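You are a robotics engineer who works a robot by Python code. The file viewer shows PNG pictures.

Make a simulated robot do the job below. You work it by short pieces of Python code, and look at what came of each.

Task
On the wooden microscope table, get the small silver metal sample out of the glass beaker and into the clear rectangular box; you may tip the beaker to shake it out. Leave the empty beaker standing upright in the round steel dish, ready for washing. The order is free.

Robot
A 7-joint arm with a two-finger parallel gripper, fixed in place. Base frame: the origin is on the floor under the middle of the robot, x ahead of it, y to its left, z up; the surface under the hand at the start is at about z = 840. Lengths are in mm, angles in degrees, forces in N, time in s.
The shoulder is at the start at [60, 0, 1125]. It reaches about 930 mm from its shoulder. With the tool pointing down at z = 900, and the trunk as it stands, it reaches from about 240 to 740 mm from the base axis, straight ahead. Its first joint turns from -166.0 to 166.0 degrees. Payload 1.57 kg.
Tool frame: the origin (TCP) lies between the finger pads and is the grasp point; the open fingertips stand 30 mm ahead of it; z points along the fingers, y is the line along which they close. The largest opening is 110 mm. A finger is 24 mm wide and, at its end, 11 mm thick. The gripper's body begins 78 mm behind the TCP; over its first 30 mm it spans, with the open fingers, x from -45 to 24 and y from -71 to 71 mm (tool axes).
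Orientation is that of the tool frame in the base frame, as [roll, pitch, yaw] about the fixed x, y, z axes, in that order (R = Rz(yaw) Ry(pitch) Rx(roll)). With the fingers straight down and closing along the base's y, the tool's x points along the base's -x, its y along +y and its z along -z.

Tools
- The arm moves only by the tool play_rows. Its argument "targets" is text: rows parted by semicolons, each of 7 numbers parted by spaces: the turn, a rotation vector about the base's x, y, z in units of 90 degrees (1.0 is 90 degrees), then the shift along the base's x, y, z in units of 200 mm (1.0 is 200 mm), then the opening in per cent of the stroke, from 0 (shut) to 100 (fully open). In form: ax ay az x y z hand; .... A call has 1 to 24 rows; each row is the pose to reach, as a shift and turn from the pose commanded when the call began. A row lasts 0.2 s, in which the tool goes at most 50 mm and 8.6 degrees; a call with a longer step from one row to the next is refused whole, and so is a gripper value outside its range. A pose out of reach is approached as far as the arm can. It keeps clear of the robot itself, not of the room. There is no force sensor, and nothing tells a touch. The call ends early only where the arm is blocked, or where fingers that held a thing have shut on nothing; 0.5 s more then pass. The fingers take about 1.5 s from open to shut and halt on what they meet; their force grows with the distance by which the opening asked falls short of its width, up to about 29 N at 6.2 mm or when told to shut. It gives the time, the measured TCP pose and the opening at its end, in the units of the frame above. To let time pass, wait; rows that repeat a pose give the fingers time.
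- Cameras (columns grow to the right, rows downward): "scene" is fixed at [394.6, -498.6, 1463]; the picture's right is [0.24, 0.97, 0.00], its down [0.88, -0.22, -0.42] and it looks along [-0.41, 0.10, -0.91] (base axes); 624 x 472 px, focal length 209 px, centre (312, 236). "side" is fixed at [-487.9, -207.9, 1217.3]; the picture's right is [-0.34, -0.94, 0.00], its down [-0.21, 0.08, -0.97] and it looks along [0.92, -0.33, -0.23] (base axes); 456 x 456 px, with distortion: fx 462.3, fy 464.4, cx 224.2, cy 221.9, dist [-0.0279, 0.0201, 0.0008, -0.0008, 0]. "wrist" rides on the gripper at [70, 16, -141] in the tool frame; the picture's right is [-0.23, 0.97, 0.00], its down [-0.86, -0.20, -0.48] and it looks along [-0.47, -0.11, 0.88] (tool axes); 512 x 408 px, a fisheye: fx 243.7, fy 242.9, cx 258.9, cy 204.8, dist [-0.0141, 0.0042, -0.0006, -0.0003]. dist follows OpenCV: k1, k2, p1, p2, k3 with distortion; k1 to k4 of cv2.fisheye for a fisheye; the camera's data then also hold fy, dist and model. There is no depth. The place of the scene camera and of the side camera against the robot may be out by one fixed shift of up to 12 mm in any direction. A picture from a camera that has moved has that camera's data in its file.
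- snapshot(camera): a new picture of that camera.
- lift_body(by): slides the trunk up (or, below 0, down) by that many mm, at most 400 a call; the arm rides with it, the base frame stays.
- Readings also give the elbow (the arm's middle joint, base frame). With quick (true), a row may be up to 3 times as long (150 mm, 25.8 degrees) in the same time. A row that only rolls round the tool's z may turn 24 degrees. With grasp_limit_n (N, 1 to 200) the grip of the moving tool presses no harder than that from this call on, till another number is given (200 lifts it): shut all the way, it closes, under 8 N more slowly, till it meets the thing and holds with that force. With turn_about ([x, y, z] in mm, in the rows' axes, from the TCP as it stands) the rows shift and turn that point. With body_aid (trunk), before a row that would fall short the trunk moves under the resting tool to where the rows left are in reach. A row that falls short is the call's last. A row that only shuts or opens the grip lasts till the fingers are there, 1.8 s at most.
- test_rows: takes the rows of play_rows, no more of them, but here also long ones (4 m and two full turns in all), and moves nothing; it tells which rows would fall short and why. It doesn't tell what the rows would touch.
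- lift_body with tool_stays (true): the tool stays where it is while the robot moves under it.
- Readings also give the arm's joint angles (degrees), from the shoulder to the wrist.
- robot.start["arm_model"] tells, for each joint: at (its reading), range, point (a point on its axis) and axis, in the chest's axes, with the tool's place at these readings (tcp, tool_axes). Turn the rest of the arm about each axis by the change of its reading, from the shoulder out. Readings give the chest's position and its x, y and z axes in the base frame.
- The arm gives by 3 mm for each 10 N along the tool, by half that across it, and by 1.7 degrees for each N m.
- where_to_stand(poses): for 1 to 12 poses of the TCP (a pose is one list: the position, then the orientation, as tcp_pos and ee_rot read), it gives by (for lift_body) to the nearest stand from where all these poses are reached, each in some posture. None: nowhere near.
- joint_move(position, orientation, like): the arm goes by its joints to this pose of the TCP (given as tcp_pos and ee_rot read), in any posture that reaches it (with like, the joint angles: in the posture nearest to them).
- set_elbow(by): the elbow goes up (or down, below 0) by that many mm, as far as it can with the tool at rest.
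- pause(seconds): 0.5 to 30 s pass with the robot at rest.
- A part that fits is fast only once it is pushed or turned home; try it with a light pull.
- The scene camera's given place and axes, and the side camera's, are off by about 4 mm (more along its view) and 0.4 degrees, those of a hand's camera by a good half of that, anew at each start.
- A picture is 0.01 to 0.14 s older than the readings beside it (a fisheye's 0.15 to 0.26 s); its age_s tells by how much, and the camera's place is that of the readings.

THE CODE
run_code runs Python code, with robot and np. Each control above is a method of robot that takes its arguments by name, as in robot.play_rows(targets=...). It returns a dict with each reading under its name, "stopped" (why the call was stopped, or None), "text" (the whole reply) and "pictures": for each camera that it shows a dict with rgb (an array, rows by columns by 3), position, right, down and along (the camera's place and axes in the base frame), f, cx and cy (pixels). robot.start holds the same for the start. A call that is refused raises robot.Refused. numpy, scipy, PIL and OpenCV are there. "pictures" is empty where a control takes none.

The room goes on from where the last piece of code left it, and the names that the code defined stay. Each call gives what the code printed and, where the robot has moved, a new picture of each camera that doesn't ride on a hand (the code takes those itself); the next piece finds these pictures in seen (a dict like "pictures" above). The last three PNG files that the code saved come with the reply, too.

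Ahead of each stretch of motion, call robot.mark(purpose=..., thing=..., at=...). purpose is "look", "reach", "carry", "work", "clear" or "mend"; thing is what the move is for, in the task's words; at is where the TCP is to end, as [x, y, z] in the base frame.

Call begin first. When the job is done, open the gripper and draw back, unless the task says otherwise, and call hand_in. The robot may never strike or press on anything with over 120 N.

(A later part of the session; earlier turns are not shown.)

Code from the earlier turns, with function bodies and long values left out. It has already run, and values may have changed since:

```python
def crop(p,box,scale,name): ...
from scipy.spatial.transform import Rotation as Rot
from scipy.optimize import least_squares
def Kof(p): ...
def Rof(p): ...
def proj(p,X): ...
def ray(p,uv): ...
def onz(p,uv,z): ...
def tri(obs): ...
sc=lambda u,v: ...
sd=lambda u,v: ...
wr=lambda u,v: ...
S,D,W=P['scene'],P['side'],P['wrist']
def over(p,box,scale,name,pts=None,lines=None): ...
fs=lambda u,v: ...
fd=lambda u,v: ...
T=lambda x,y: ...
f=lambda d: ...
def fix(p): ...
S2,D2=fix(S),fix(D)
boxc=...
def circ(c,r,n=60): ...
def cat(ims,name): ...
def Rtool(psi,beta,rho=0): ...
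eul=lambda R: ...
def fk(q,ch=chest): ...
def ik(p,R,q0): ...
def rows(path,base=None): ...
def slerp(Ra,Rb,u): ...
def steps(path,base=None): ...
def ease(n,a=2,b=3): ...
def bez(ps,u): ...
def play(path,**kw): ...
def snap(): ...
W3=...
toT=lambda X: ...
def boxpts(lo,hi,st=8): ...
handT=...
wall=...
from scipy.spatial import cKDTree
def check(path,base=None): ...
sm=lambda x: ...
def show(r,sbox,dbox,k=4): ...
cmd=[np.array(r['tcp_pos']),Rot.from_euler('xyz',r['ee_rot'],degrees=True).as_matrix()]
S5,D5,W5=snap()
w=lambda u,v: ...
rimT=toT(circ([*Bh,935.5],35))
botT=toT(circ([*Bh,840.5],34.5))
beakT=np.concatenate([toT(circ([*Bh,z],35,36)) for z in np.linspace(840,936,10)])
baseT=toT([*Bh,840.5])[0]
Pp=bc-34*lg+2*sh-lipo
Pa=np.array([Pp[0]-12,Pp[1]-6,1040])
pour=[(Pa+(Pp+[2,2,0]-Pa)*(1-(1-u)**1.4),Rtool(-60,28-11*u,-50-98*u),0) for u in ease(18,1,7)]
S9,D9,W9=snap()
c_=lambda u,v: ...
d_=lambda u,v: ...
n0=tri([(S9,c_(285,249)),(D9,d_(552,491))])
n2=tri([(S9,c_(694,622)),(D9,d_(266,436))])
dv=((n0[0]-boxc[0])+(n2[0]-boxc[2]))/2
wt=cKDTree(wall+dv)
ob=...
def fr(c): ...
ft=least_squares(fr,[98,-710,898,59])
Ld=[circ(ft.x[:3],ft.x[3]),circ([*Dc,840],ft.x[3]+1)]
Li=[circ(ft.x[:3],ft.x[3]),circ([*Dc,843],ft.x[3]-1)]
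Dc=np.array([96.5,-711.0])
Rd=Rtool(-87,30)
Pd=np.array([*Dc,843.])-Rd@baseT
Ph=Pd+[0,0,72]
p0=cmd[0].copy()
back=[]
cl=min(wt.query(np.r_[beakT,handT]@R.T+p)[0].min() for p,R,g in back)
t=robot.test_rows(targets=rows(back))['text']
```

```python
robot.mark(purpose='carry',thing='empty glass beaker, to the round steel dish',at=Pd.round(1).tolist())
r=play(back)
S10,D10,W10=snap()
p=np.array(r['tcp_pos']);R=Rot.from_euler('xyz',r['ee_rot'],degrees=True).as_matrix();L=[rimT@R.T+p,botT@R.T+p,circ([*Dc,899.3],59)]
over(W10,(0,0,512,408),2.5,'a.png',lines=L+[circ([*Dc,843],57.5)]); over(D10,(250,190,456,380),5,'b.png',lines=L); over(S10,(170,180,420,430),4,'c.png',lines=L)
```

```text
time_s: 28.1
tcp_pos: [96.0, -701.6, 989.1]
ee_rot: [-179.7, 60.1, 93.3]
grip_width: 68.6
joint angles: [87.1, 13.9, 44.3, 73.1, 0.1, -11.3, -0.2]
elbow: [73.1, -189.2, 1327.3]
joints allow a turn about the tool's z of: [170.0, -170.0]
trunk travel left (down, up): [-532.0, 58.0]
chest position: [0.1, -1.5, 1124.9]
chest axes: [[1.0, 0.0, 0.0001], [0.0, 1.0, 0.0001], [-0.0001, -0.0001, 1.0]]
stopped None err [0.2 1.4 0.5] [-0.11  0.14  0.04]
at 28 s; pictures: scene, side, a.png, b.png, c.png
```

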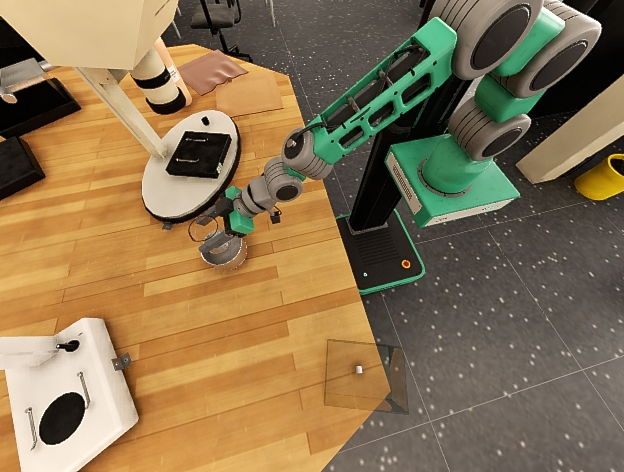

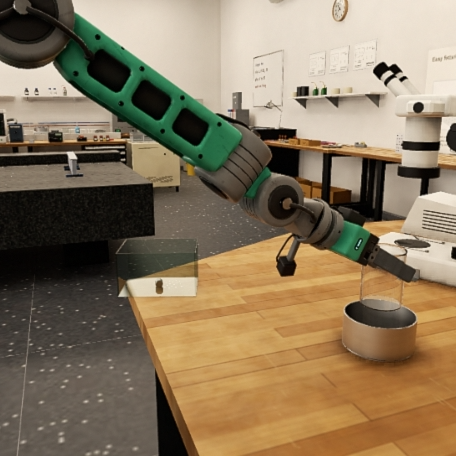

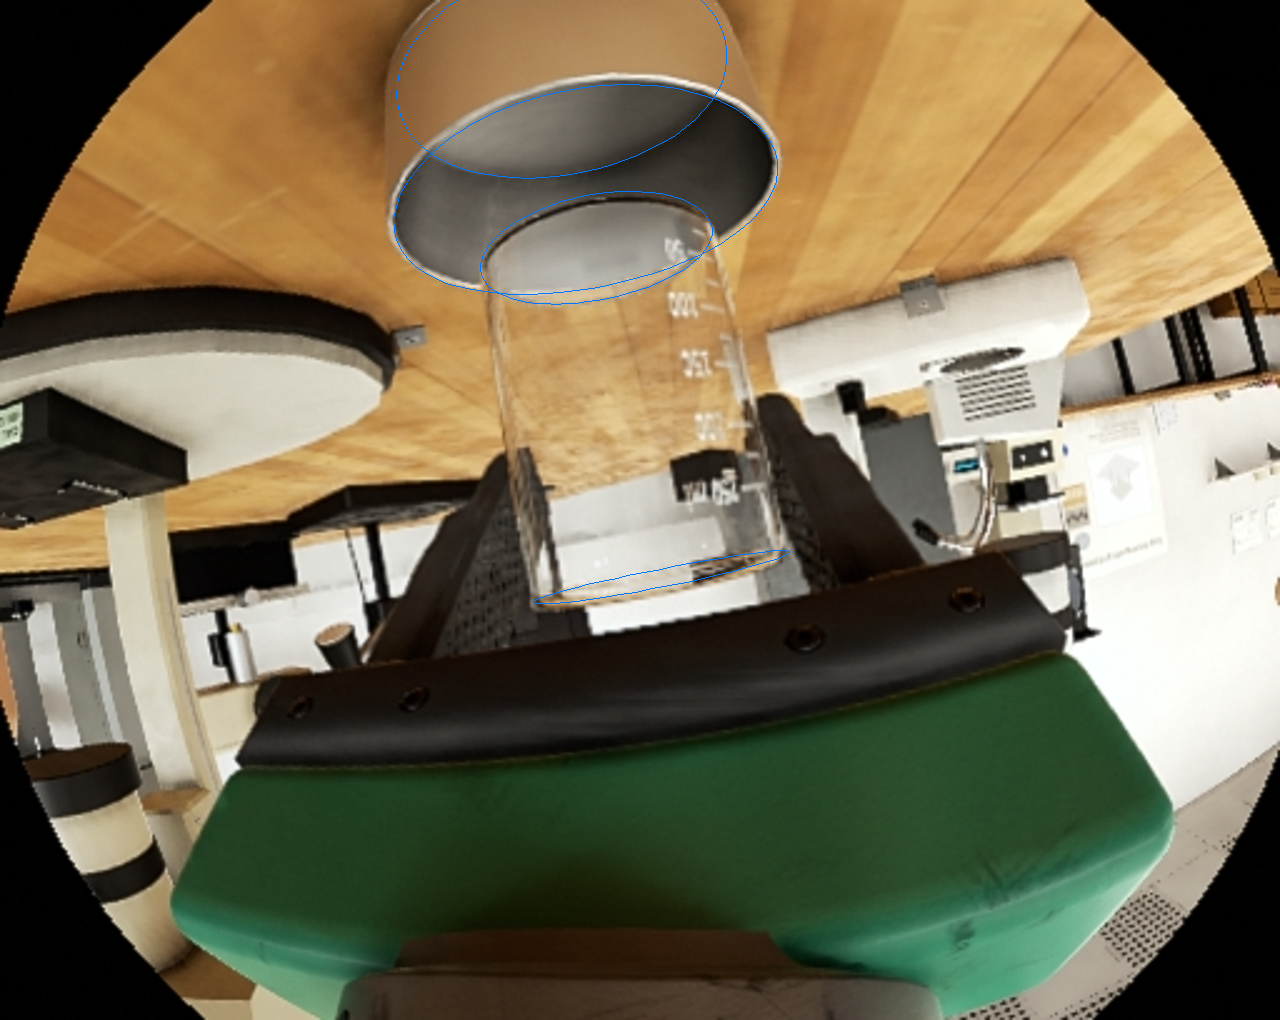

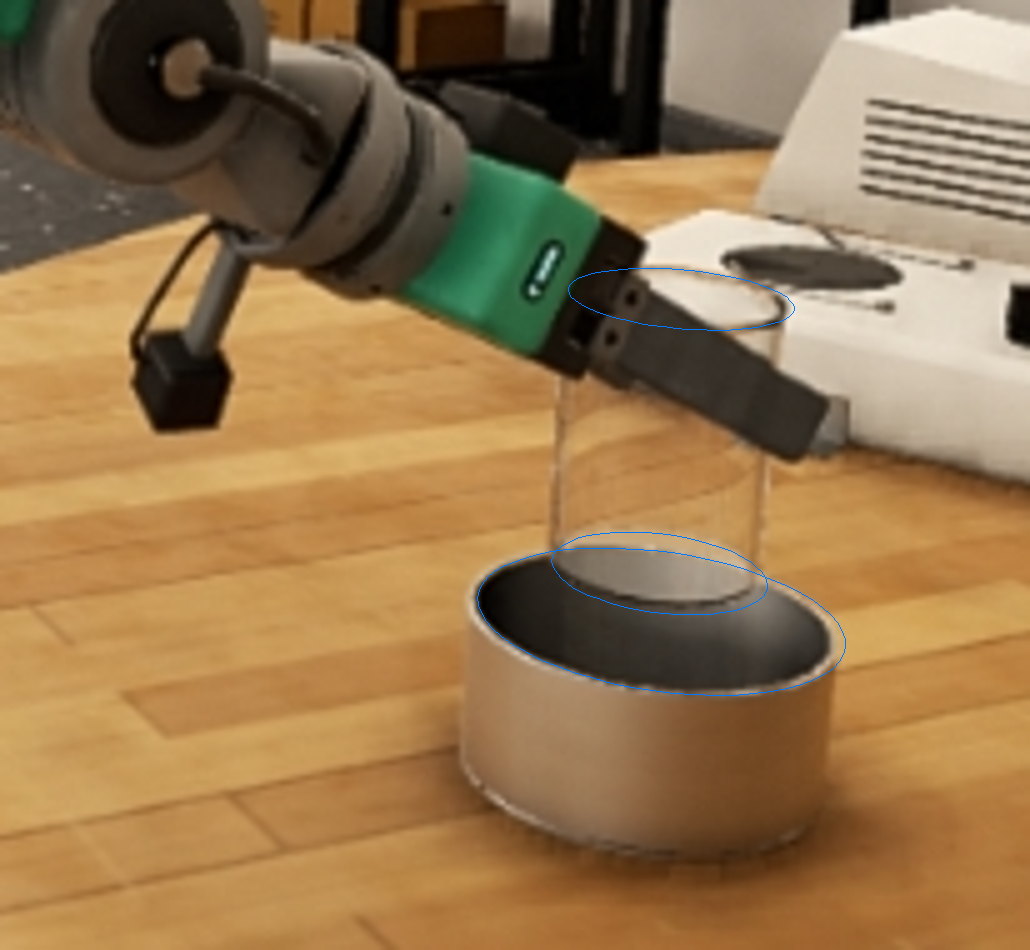

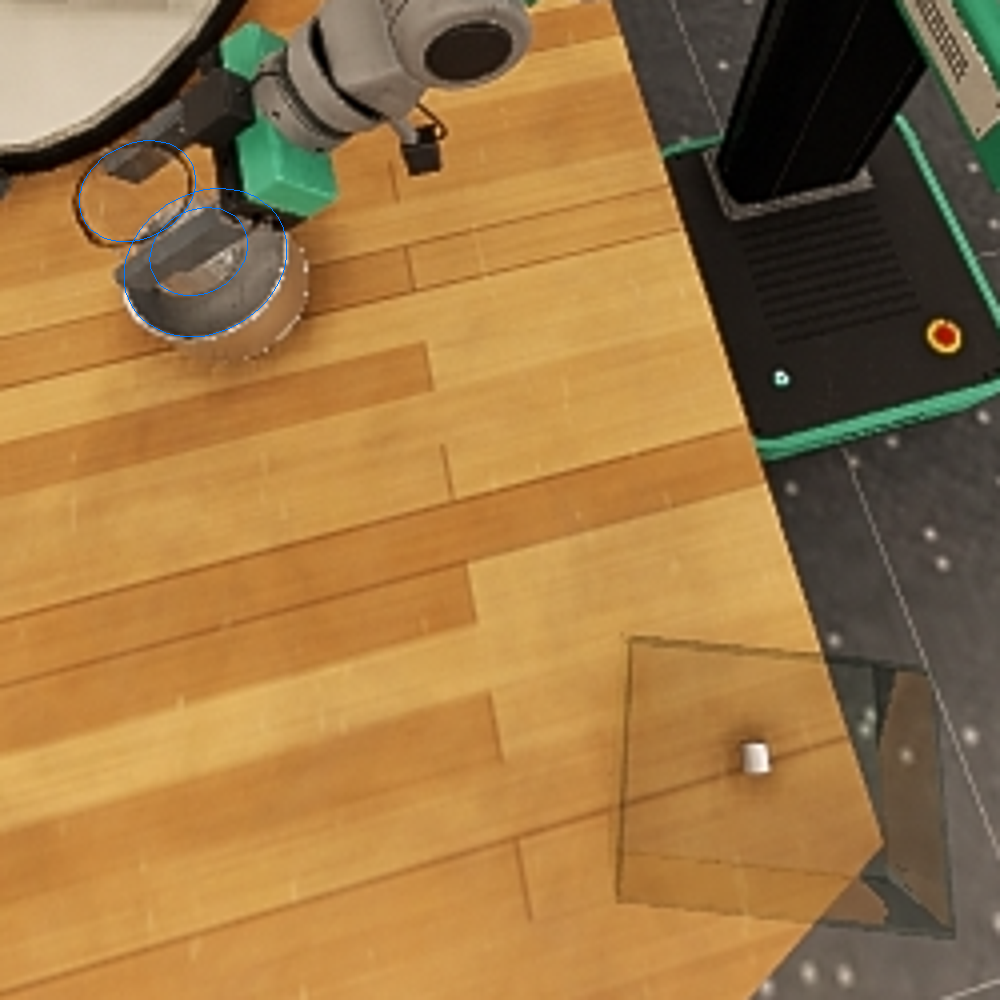

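```python
Pd2=Pd+np.array([-0.3,2.5,-0.8]);p0=cmd[0].copy()
robot.mark(purpose='carry',thing='empty glass beaker, into the round steel dish',at=Pd2.round(1).tolist())
r=play([(p0+(Pd2-p0)*u,Rd,0) for u in(0.12,0.34,0.56,0.74,0.87,0.95,0.985,1)])
S11,D11,W11=snap()
p=np.array(r['tcp_pos']);R=Rot.from_euler('xyz',r['ee_rot'],degrees=True).as_matrix();L=[rimT@R.T+p,circ([*Dc,899.3],59)]
print('base',R@baseT+p)
over(W11,(0,0,512,408),2.5,'a.png'); over(D11,(280,230,456,380),6,'b.png'); over(S11,(180,200,280,290),10,'c.png')
```

```text
time_s: 29.9
tcp_pos: [95.1, -700.5, 917.4]
ee_rot: [-179.5, 60.2, 93.5]
grip_width: 68.6
joint angles: [87.0, 22.0, 46.8, 69.7, 0.1, -18.6, -0.2]
elbow: [71.5, -218.4, 1293.0]
joints allow a turn about the tool's z of: [170.0, -170.0]
trunk travel left (down, up): [-532.0, 58.0]
chest position: [0.2, -1.6, 1124.9]
chest axes: [[1.0, 0.0, 0.0], [0.0, 1.0, 0.0002], [0.0, -0.0002, 1.0]]
stopped None err [-0.4  0.   1.6] [-0.21  0.24  0.07]
base [  95.50594633 -708.74982358  843.85582539]
at 30 s; pictures: scene, side, a.png, b.png, c.png
```

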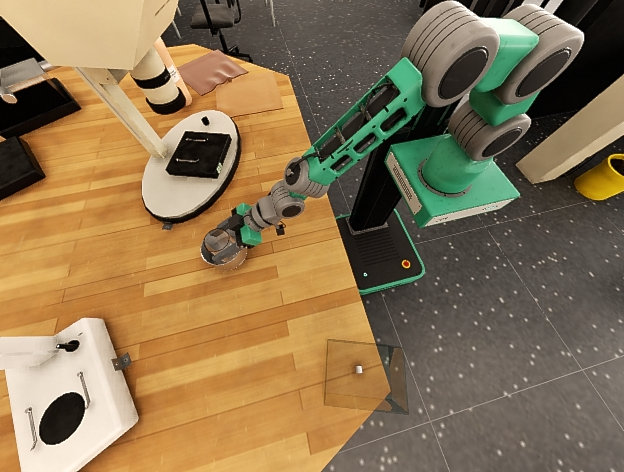

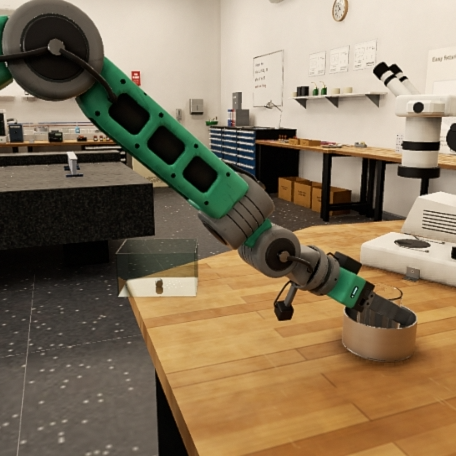

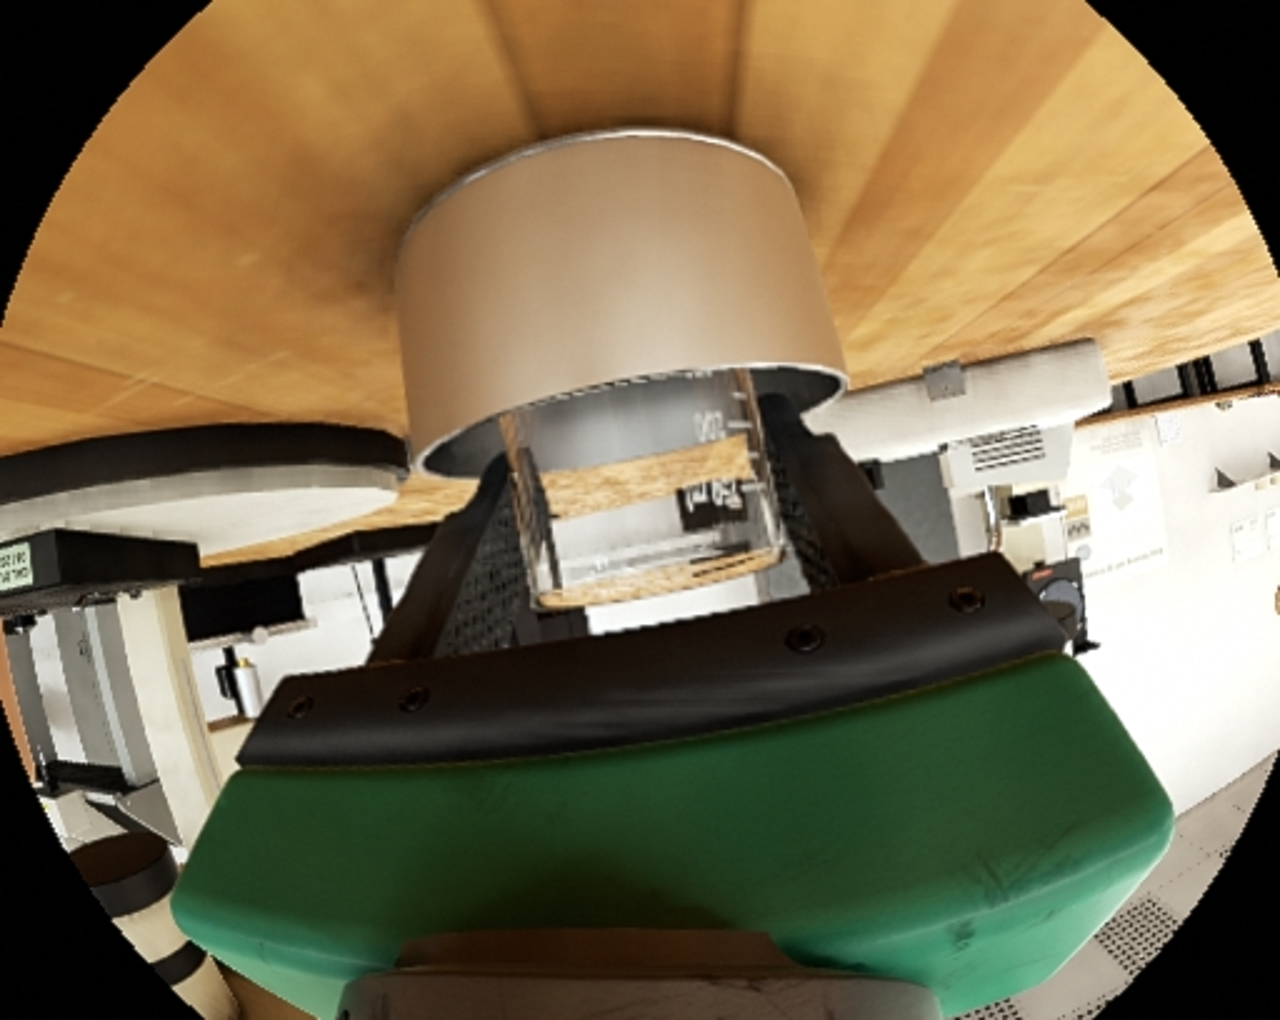

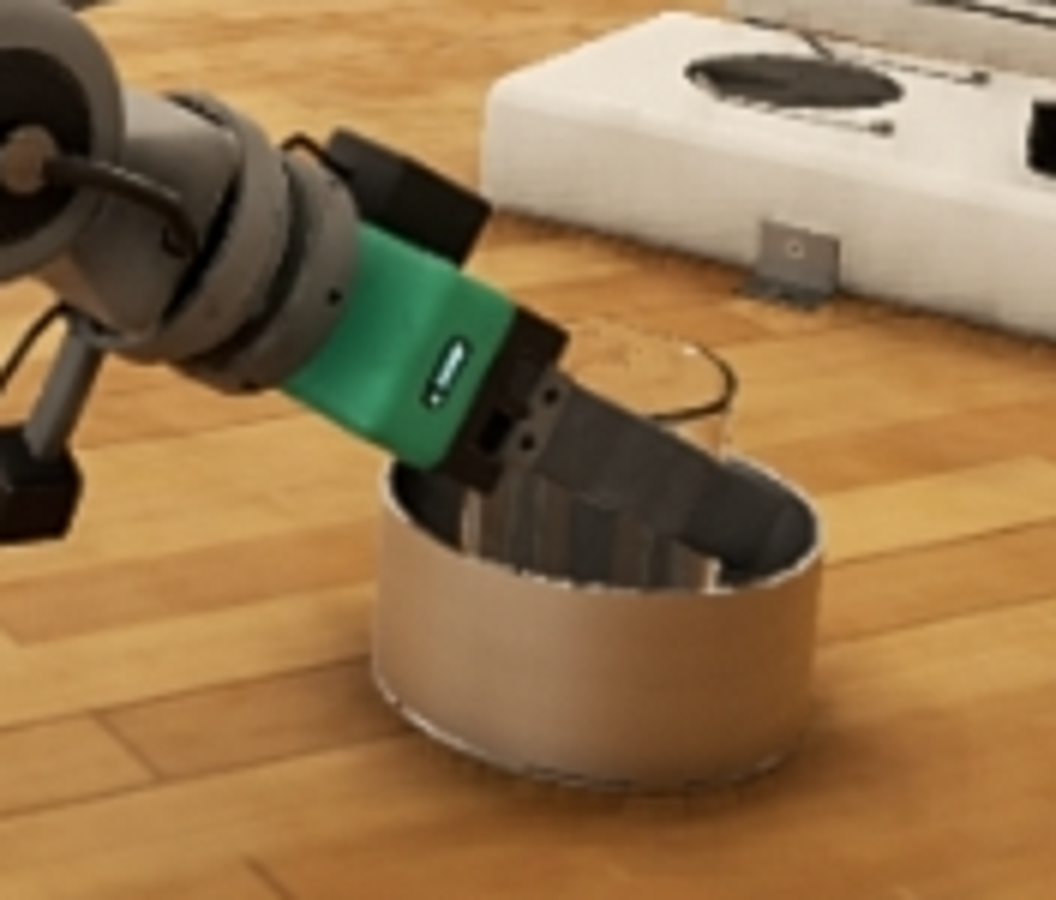

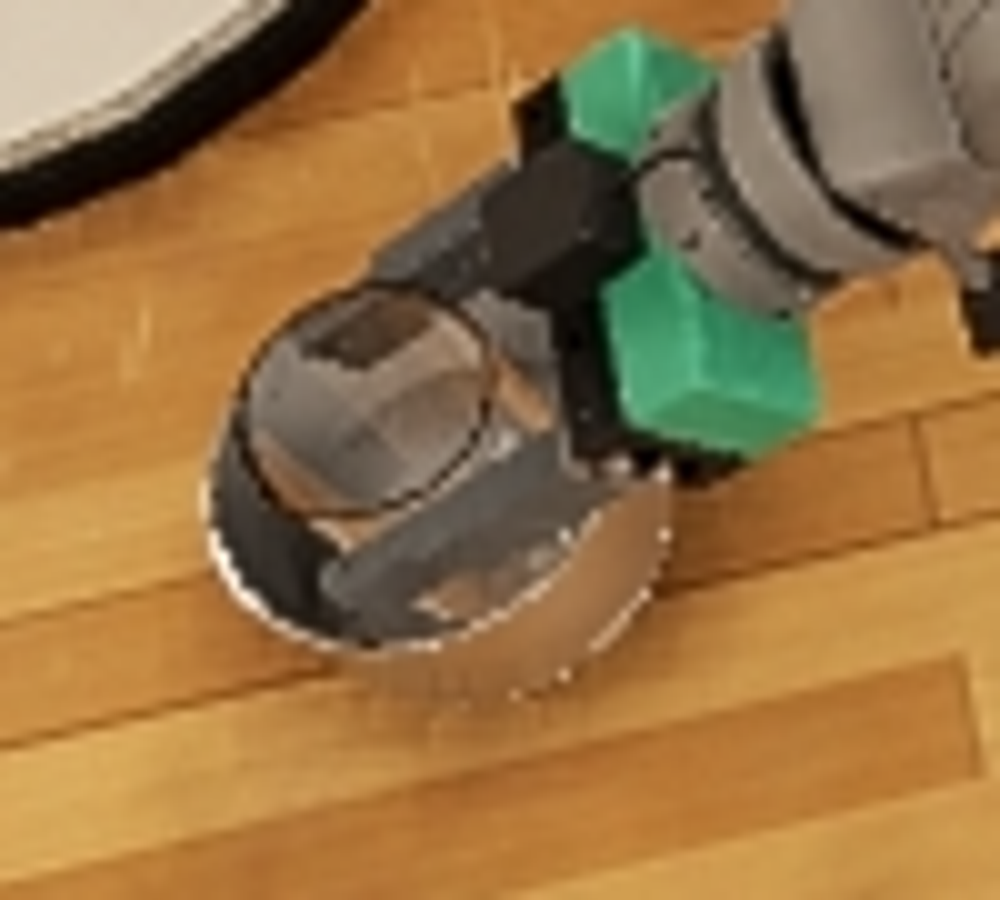

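```python
p0=cmd[0].copy();pe=p0+np.array([-6,115,135])
path=[(p0,Rd,71)]*3+[(bez([p0,p0+[-1.5,30,60],pe],u),Rd,g) for u,g in zip(ease(9,2,2),(71,71,71,80,95,100,100,100,100))]
t=robot.test_rows(targets=rows(path))['text'];print(t)
if 'every row' in t:
    robot.mark(purpose='clear',thing='empty glass beaker in the round steel dish',at=pe.round(1).tolist())
    r=play(path)
    S12,D12,W12=snap()
    L=[circ([95.5,-708.7,938.5],35),circ([*Dc,899.3],59)]
    over(W12,(0,0,512,408),2.5,'a.png',lines=L); over(D12,(100,210,440,400),4,'b.png'); over(S12,(180,190,430,440),4,'c.png')
```

```text
every row is in reach
time_s: 33.4
tcp_pos: [88.2, -584.9, 1050.7]
ee_rot: [179.8, 59.9, 92.9]
grip_width: 110.1
joint angles: [87.4, -16.3, 48.6, 98.3, -0.5, -10.4, -0.2]
elbow: [62.6, -71.2, 1385.5]
joints allow a turn about the tool's z of: [170.0, -170.0]
trunk travel left (down, up): [-532.0, 58.0]
chest position: [0.3, 0.6, 1123.8]
chest axes: [[1.0, 0.0, 0.0], [0.0, 1.0, 0.0], [0.0, 0.0, 1.0]]
stopped None err [-1.3  0.6 -0.1] [ 0.11 -0.09  0.07]
at 33 s; pictures: scene, side, a.png, b.png, c.png
```

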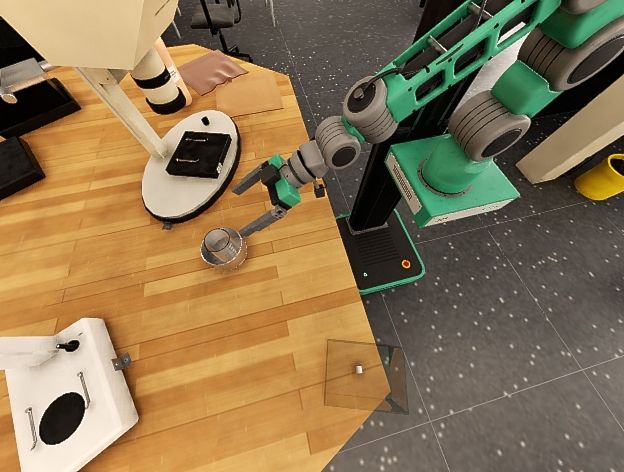

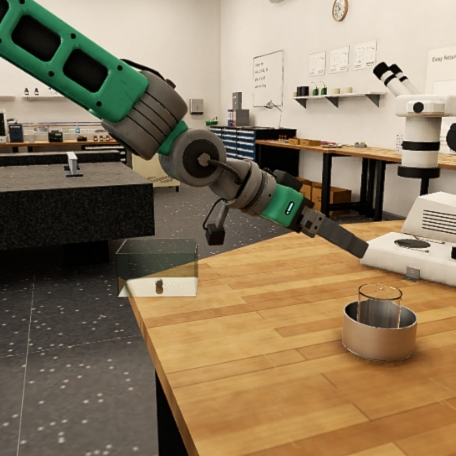

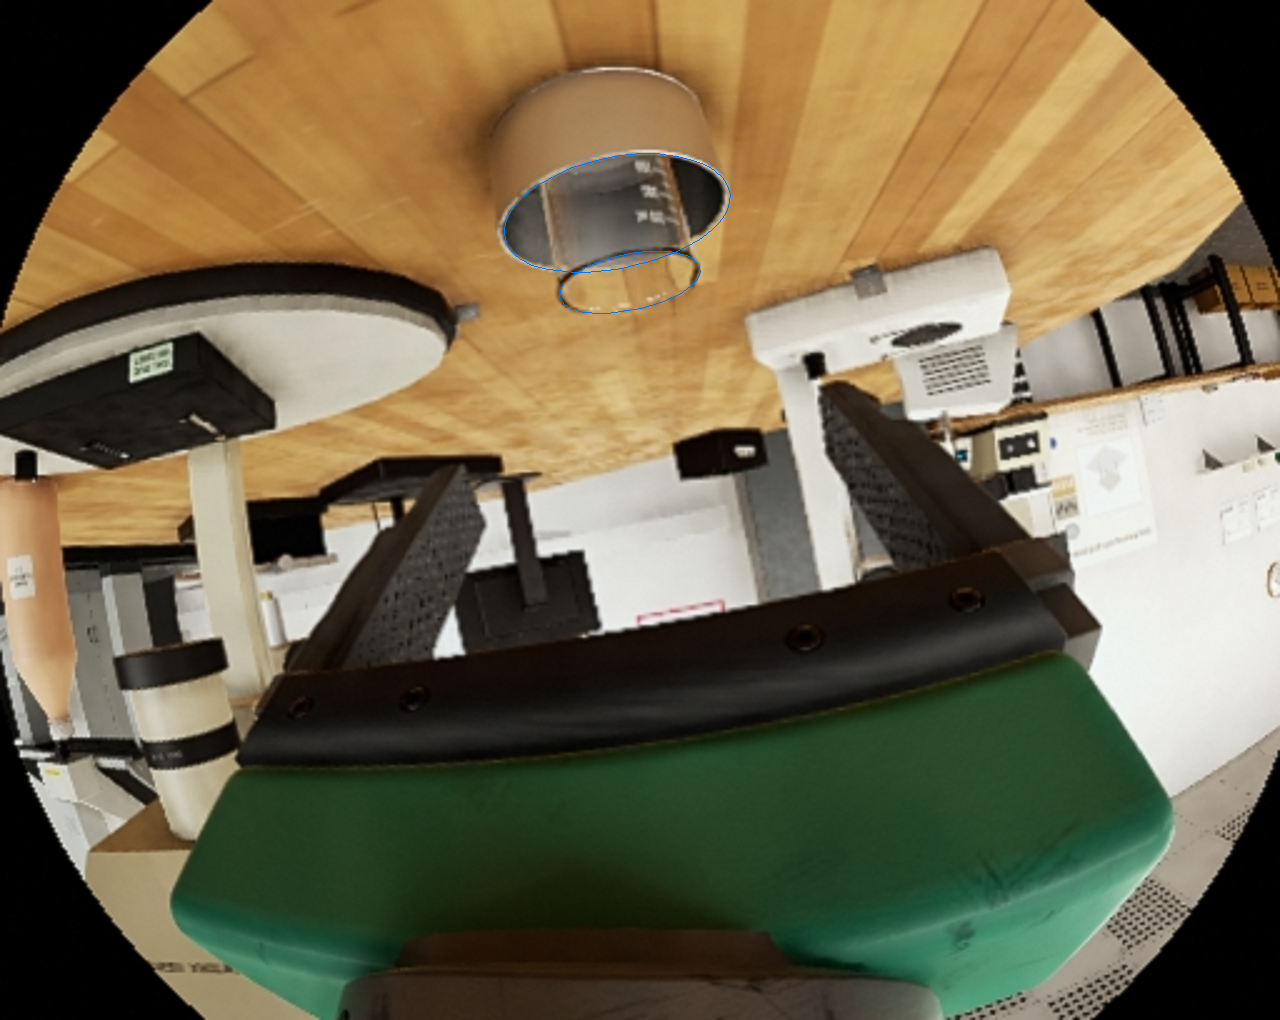

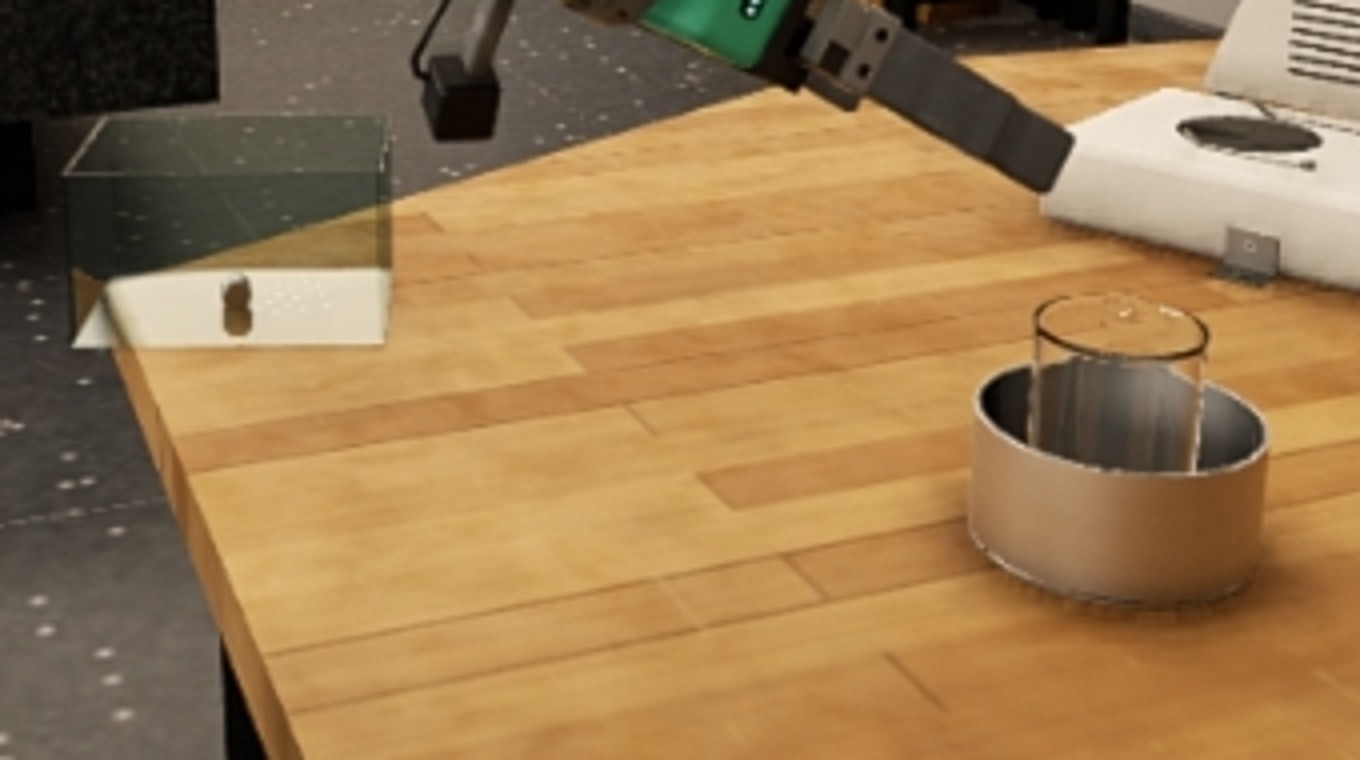

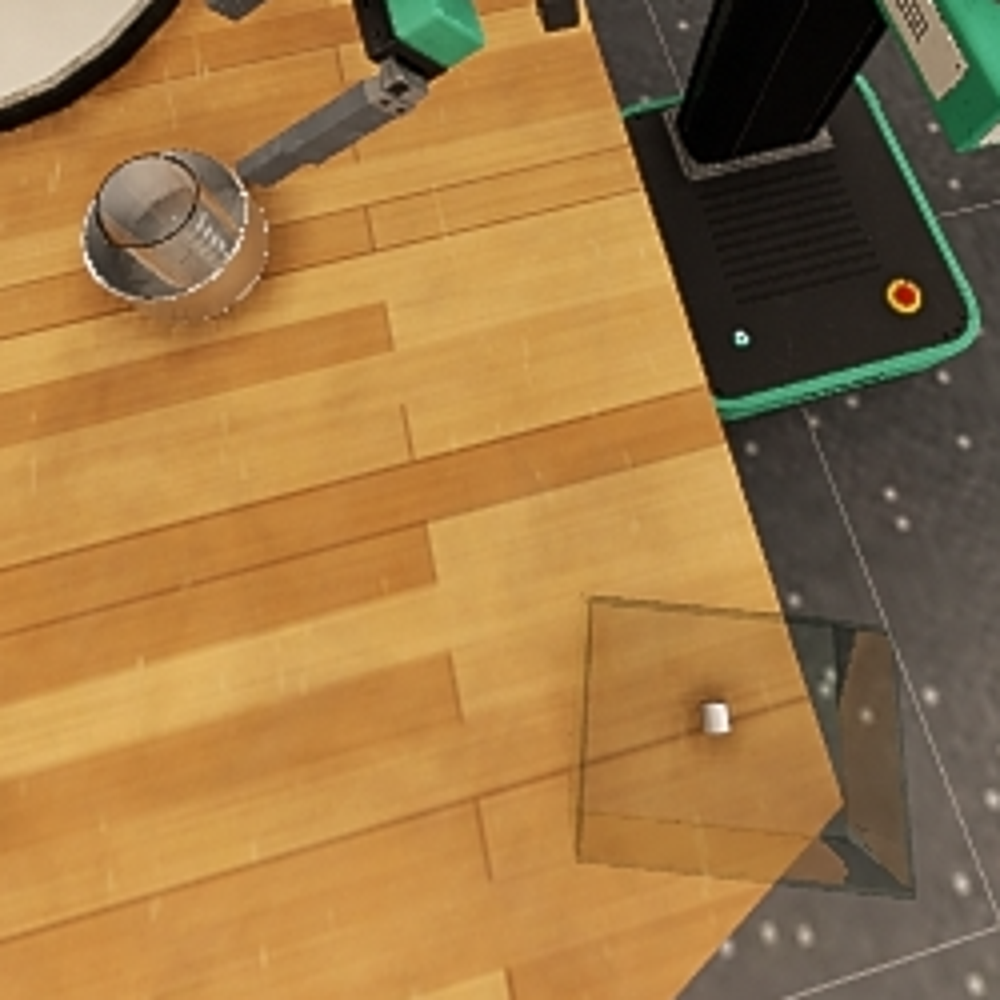

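Request:
hand_in()

```text
Handed in.
```

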